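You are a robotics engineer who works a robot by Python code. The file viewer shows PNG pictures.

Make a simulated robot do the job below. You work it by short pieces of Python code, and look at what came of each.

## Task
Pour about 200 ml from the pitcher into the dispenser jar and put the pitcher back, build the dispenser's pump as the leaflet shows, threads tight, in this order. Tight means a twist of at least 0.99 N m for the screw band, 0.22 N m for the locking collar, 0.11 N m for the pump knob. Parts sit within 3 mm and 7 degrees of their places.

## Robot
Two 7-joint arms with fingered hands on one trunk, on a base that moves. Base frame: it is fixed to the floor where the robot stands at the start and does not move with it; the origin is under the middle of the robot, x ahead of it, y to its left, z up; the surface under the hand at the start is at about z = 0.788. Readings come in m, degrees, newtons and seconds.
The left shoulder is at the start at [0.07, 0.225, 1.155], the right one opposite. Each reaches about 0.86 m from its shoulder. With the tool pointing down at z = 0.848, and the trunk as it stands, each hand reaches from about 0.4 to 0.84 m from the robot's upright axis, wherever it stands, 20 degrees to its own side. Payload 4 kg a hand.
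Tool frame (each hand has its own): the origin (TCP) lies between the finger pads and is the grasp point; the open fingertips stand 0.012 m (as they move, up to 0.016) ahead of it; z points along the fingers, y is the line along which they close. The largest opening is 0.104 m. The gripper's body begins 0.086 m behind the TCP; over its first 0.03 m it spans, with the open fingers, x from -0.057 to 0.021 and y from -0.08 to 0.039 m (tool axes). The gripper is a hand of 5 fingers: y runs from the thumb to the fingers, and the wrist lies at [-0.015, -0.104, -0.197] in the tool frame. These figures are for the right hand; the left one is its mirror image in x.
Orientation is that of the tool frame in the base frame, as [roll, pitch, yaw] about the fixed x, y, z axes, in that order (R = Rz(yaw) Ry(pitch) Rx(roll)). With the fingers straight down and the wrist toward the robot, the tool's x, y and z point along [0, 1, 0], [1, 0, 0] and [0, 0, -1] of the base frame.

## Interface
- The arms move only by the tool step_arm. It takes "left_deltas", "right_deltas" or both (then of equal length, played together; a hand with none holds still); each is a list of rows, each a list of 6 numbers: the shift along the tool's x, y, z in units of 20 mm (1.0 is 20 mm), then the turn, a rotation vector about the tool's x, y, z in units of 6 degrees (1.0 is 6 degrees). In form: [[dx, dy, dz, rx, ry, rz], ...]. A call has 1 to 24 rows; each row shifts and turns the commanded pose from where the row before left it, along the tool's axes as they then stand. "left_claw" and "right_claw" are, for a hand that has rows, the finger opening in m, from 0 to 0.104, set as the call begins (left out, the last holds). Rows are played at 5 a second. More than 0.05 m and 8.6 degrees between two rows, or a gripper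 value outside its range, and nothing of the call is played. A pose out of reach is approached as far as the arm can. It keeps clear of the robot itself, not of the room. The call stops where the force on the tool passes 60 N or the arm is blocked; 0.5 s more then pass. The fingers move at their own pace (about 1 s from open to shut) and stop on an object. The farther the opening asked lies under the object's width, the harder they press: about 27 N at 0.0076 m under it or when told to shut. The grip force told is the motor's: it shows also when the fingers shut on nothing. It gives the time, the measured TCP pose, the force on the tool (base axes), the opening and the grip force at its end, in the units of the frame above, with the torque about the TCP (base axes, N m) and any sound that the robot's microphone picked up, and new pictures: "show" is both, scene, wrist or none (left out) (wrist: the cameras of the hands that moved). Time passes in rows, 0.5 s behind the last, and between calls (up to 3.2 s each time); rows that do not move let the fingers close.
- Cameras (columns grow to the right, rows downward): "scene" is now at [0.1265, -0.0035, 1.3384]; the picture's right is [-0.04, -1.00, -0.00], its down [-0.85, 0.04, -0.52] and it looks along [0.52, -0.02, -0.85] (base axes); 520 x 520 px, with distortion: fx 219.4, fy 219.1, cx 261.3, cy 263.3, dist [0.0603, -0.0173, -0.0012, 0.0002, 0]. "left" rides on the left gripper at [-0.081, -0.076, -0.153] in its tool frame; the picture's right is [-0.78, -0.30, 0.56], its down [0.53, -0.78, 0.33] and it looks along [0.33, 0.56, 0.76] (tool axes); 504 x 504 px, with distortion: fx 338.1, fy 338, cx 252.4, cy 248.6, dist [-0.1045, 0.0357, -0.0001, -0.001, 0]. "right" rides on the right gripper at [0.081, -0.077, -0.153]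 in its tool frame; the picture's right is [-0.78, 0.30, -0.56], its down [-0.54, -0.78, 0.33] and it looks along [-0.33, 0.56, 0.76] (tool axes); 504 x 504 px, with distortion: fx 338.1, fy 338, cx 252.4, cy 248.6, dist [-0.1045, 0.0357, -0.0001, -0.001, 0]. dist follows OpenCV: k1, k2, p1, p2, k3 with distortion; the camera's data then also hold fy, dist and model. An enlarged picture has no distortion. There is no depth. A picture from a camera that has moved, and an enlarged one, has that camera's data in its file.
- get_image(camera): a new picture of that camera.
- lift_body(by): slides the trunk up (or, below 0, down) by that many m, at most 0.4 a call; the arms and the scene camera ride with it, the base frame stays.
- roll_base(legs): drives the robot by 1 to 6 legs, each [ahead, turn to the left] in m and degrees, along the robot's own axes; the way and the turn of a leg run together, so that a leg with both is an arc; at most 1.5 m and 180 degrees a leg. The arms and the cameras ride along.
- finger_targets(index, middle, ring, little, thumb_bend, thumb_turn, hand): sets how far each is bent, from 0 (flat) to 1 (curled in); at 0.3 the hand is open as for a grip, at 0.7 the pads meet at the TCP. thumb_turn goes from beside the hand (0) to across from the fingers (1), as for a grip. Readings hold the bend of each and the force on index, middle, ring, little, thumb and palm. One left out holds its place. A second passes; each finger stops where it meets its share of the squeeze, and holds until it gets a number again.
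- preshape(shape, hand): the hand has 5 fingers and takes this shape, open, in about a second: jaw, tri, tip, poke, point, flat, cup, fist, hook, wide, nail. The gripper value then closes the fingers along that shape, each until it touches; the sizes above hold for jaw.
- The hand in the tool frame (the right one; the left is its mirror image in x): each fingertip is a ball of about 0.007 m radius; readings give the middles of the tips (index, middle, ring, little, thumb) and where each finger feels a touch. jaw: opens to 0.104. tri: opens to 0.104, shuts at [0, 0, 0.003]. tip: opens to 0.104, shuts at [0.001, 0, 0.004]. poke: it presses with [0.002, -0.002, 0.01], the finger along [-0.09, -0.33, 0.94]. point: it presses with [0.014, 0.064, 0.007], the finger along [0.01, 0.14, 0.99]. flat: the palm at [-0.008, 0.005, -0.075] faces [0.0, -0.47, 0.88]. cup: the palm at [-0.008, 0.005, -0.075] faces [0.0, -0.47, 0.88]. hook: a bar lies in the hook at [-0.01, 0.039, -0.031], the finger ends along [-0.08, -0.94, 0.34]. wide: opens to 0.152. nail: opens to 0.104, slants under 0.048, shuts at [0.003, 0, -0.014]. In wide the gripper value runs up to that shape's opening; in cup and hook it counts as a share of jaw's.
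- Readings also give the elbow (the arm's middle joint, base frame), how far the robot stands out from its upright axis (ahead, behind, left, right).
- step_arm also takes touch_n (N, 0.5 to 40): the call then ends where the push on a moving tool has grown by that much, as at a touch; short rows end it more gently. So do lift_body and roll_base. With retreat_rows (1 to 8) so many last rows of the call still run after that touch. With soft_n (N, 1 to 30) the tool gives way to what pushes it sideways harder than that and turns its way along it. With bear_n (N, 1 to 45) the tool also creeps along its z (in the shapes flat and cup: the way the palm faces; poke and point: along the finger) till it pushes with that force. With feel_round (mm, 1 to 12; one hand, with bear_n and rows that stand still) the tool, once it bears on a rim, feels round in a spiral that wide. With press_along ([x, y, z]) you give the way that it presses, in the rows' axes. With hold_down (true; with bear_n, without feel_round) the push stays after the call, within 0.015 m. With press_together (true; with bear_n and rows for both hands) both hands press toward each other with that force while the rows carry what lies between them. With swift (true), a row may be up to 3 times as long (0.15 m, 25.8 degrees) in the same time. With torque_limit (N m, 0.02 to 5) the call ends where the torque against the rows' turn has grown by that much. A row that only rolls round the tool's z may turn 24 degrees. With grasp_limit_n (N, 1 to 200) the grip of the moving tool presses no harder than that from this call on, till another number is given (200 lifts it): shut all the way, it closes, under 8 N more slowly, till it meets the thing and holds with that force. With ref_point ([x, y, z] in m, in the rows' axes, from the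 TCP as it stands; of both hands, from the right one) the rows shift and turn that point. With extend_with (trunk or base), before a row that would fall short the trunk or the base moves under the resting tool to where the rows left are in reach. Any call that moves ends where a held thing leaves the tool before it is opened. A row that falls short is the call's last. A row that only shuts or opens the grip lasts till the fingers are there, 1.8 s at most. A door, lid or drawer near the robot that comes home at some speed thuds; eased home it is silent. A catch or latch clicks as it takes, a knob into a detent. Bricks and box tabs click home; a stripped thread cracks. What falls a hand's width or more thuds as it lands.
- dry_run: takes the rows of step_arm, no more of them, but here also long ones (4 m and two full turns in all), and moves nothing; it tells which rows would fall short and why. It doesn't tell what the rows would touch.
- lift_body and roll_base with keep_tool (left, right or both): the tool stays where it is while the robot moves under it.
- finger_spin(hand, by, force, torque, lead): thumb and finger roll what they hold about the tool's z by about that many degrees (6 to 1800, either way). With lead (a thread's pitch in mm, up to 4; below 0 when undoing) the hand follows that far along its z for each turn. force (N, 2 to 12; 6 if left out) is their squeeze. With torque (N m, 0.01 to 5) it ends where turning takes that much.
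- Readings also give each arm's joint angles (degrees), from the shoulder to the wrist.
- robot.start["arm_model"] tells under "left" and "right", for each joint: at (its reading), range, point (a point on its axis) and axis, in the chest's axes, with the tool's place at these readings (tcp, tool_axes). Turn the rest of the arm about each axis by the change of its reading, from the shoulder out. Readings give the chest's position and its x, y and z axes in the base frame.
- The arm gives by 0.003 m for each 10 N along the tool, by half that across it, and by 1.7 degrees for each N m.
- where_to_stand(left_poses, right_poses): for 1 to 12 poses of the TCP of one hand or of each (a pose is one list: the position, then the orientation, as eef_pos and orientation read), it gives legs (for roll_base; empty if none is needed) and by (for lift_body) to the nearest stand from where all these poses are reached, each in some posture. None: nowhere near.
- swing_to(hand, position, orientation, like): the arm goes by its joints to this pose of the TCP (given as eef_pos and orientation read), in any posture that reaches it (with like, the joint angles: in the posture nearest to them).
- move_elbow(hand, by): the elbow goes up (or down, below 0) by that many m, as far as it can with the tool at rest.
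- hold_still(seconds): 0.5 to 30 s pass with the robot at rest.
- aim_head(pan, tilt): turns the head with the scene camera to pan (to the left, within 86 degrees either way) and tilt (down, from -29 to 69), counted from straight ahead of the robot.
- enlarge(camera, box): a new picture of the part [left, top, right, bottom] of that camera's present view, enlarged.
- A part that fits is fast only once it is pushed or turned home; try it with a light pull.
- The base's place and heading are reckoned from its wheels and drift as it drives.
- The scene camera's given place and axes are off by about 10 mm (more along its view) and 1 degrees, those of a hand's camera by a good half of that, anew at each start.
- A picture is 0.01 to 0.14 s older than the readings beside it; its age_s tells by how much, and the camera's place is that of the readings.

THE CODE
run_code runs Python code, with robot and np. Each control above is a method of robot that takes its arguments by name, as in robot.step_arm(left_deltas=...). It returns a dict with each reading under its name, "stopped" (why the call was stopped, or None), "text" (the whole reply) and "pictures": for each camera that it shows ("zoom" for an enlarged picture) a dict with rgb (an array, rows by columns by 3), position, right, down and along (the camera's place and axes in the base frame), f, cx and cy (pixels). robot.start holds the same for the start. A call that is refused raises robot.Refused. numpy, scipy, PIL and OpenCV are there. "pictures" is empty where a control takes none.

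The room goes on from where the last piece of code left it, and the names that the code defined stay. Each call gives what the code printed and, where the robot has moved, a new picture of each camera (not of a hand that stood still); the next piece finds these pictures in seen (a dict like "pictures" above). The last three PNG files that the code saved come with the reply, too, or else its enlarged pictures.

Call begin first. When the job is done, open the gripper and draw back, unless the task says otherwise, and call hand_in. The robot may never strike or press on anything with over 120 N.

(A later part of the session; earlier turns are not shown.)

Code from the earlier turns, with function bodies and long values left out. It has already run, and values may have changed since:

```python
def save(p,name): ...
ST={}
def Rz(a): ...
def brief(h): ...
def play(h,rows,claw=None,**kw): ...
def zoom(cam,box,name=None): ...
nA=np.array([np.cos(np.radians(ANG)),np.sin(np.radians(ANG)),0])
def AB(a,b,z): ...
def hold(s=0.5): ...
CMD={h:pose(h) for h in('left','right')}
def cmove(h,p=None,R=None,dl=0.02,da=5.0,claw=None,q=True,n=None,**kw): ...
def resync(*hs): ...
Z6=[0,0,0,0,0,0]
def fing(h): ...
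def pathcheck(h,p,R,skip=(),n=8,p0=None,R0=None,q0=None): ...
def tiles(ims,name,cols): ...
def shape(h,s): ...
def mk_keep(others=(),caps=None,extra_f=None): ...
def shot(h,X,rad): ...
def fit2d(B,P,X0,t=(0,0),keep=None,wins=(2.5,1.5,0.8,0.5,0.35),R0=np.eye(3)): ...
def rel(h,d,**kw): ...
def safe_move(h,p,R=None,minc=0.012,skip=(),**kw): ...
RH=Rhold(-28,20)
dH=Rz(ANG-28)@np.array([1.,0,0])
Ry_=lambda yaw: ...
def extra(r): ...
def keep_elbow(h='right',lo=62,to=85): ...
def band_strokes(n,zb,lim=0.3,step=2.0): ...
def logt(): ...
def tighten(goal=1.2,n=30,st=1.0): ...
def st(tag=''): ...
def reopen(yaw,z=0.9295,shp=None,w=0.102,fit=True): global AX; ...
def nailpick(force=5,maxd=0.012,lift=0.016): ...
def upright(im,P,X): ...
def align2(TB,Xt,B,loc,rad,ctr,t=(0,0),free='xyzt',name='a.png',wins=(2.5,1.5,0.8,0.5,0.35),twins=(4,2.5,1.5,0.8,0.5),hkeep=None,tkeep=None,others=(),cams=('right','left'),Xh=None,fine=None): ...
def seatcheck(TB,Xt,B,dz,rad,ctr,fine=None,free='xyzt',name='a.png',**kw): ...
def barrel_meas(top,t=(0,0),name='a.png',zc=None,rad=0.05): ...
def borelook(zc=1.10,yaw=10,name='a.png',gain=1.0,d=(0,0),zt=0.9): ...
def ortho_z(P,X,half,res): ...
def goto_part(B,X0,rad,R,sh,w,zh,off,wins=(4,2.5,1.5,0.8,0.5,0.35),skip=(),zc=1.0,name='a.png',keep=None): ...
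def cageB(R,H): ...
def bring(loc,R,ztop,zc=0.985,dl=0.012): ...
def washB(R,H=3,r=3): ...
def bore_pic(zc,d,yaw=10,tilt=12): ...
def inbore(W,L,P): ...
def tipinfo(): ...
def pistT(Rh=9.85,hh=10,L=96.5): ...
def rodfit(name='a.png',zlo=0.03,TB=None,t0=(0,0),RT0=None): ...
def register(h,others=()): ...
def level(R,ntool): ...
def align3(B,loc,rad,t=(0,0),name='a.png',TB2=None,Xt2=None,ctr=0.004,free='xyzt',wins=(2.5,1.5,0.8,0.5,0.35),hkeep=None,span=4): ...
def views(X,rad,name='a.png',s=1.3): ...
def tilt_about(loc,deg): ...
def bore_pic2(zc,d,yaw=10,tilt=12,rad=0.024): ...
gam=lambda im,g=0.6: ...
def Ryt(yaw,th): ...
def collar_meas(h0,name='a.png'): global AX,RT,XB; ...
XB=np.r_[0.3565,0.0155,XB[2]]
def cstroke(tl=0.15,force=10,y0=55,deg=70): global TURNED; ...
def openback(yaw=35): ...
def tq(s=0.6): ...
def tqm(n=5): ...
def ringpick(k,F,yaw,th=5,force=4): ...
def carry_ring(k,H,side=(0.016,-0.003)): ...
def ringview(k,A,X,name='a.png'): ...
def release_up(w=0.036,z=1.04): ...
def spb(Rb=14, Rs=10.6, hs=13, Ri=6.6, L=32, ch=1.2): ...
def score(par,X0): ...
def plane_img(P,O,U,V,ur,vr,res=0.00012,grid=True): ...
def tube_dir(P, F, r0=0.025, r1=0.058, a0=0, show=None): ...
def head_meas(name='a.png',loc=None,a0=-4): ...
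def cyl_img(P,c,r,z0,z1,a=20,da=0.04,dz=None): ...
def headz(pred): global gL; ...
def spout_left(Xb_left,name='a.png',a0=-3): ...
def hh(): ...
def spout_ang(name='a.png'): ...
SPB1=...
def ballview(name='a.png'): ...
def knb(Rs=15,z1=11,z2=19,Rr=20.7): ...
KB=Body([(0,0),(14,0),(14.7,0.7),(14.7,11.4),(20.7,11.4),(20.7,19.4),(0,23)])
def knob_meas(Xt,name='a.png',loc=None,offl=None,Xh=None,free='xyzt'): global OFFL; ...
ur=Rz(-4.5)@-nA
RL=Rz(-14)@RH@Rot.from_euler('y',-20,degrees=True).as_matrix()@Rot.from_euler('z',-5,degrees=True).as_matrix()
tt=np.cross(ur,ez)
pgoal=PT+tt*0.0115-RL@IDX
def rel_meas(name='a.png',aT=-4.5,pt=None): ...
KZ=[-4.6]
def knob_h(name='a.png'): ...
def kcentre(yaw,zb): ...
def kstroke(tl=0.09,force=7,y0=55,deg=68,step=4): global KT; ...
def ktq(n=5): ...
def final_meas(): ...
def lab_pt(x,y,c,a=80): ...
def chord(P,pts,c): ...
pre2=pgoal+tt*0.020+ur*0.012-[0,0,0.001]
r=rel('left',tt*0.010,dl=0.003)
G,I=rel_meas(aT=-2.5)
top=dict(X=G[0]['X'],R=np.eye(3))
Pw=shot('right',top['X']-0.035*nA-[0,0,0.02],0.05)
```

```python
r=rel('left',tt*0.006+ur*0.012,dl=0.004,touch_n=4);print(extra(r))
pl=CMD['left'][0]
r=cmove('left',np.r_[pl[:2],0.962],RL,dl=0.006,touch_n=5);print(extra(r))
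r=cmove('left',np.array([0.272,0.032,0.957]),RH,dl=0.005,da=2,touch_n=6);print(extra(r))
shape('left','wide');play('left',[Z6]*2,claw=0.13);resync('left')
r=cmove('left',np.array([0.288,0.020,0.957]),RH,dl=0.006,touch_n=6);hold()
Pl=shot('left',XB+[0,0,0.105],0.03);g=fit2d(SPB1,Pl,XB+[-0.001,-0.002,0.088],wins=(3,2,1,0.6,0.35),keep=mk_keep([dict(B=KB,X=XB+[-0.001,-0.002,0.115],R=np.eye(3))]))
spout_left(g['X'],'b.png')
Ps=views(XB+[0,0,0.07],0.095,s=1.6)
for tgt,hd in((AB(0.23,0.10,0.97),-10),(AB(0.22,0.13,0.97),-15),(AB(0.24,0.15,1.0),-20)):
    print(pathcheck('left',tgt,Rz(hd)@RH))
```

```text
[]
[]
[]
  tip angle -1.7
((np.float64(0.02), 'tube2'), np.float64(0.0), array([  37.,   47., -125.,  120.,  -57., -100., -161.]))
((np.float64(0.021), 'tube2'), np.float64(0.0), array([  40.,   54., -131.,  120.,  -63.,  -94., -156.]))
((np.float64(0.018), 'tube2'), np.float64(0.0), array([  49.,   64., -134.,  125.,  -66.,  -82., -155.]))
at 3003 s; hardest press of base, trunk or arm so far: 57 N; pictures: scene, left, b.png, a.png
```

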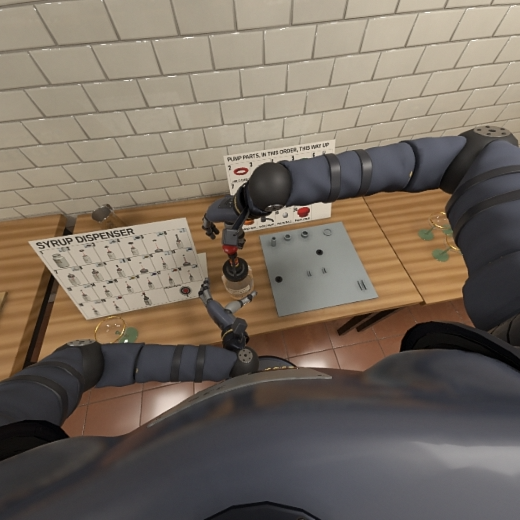

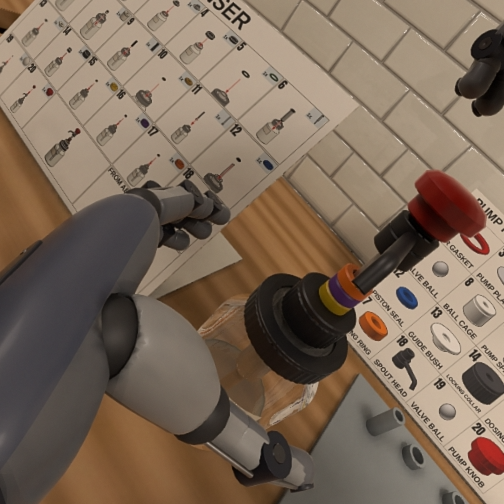

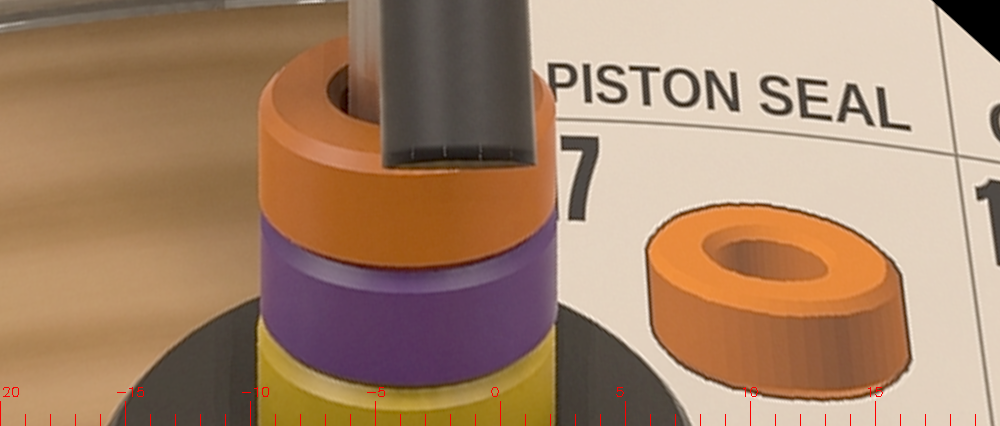

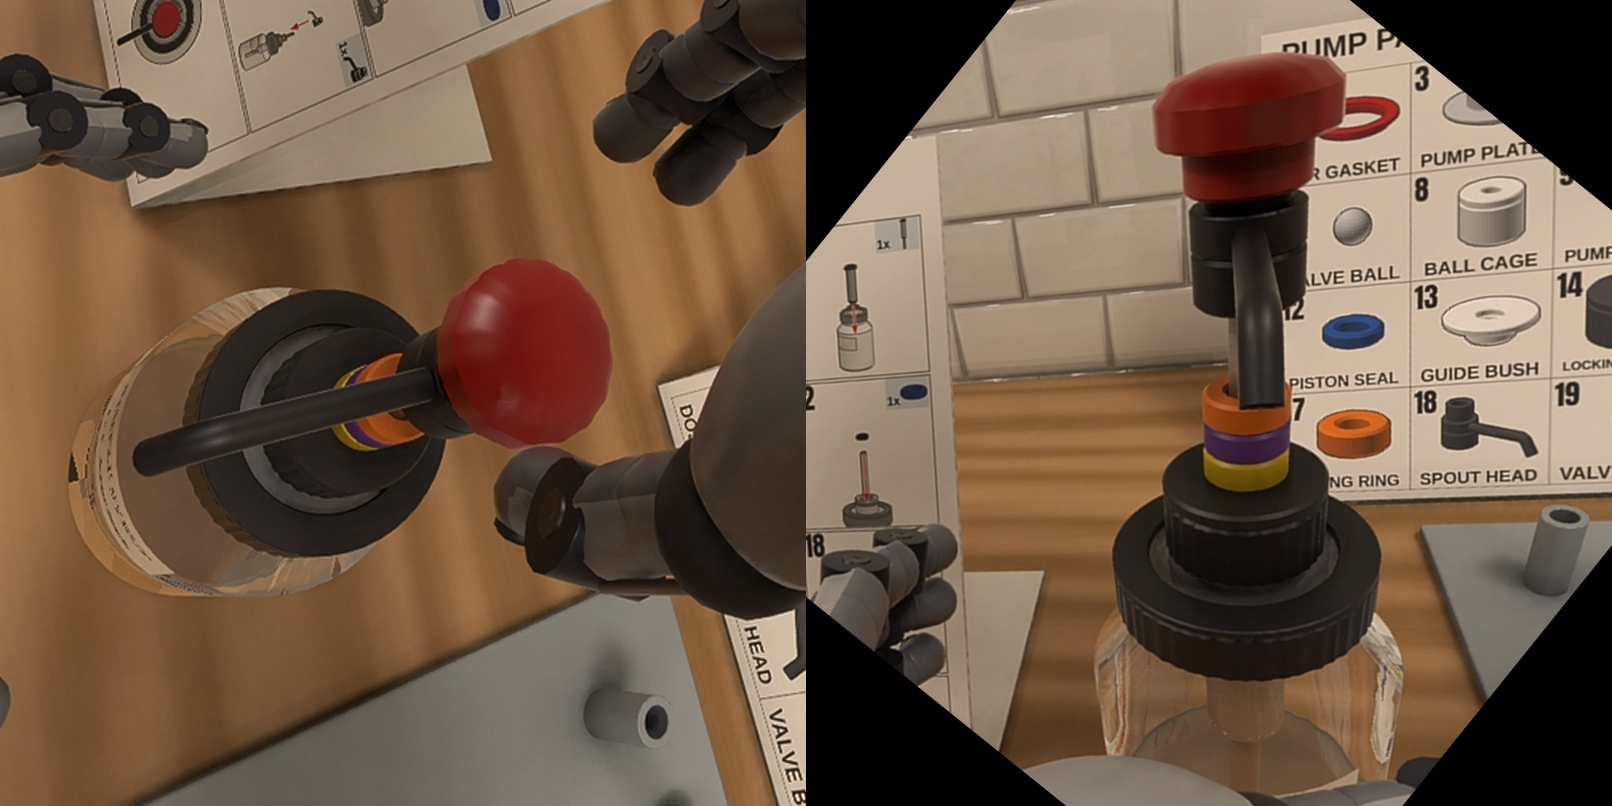

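```python
resync()
r=rel('left',-0.025*dH,dl=0.006,touch_n=6);print(extra(r))
shape('left','jaw');play('left',[Z6]*2,claw=0.09)
r=cmove('left',AB(0.22,0.13,0.965),Rz(-15)@RH,dl=0.008,da=2,touch_n=6);print(extra(r));brief('left')
r=rel('right',[0.01,0,0.015],dl=0.006)
safe_move('right',AB(0.42,-0.30,1.10),Ry_(15),minc=0.005,dl=0.015,da=3);keep_elbow()
safe_move('right',AB(0.36,-0.42,1.0),Ry_(10),minc=0.005,dl=0.015,da=3);keep_elbow()
shape('right','jaw');hold(2);brief('right')
z=zoom('scene',[60,130,400,370],'a.png')
S0=robot.start['pictures']['scene'];save(S0,'b.png')
print(ST['head pan, tilt'],ST['hardest press of base, trunk or arm so far'])
```

```text
[]
[]
left: t=3013.2 p=[0.1905 0.1722 0.965 ] o=[-179.4, 69.8, 149.4] F=[-0.8, -0.5, 0.1] M=[-0.05, 0.0, -0.04] w=0.0901 g=0.1 ff=[0.0, 0.0, 0.0, 0.0, 0.1, 0.1] q=[35.4, 55.5, -124.6, 119.2, -64.2, -90.2, -157.7] el=[-0.0154, 0.4285, 1.2054]
right: t=3024.2 p=[ 0.4401 -0.3386  1.0017] o=[179.0, 0.2, 112.0] F=[0.1, -0.3, -0.5] M=[0.01, 0.0, 0.0] w=0.0974 g=0.1 ff=[0.1, 0.1, 0.1, 0.1, 0.0, 0.0] q=[60.2, 81.0, -92.1, 115.0, 39.2, -33.7, 50.4] el=[0.1556, -0.594, 1.3415]
[-11.9, 61.9] 57 N
at 3025 s; hardest press of base, trunk or arm so far: 57 N; pictures: scene, right, left, a.png, b.png
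```

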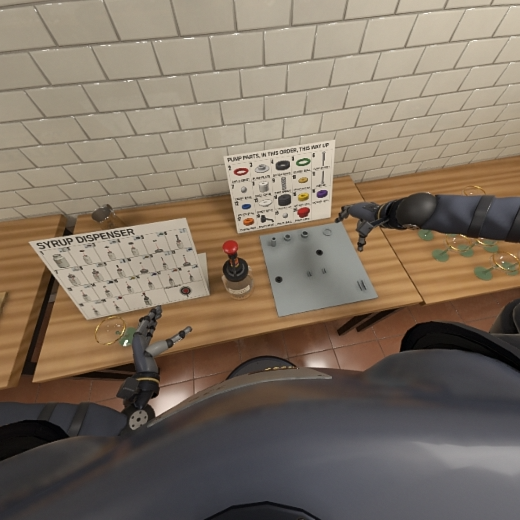

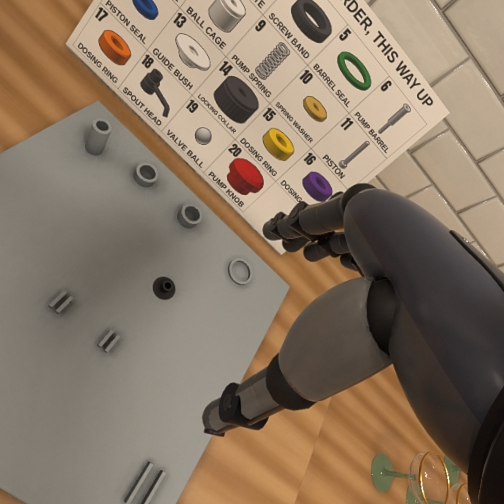

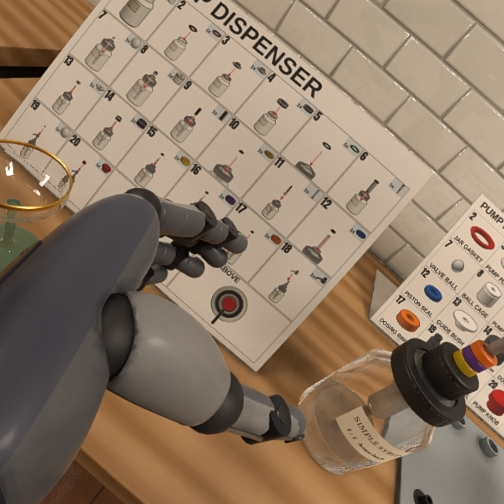

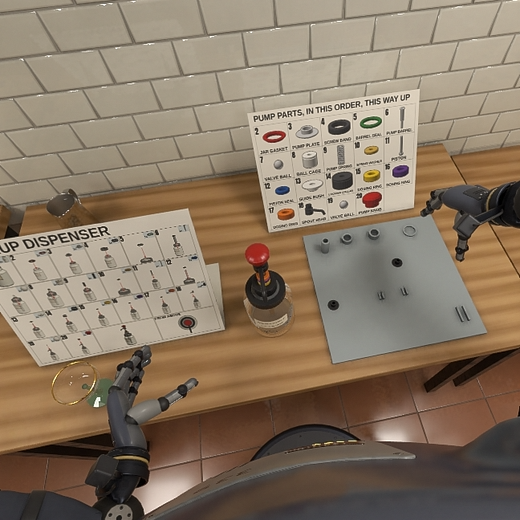

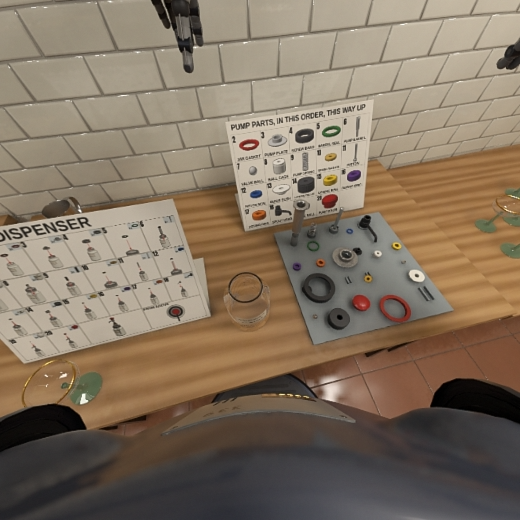

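```python
r=hold(3);print(extra(r))
z1=zoom('scene',[195,225,280,310]);z2=zoom('scene',[65,175,150,260]);z3=zoom('left',[290,300,504,504])
tiles([np.asarray(z['rgb'])[:504,:504] for z in(z1,z2,z3)],'a.png',3)
```

```text
[]
at 3032 s; hardest press of base, trunk or arm so far: 57 N; pictures: scene, a.png
```

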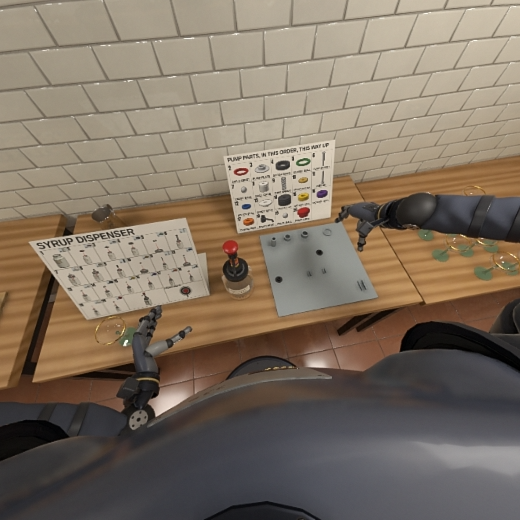

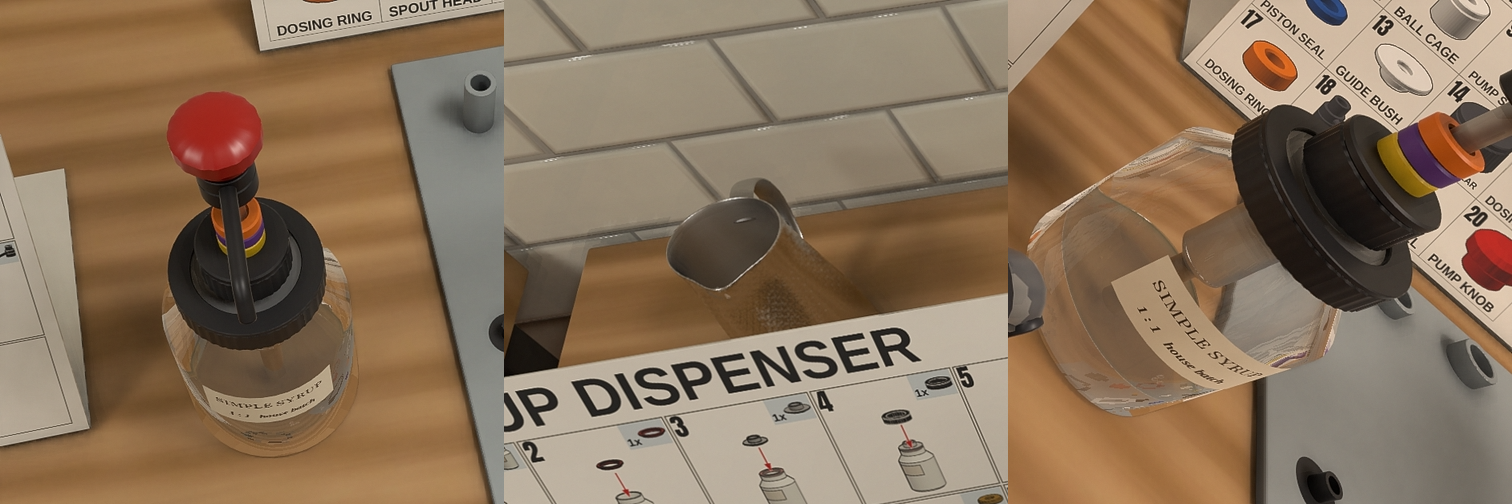

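Request:
hand_in()

```text
Handed in.
```

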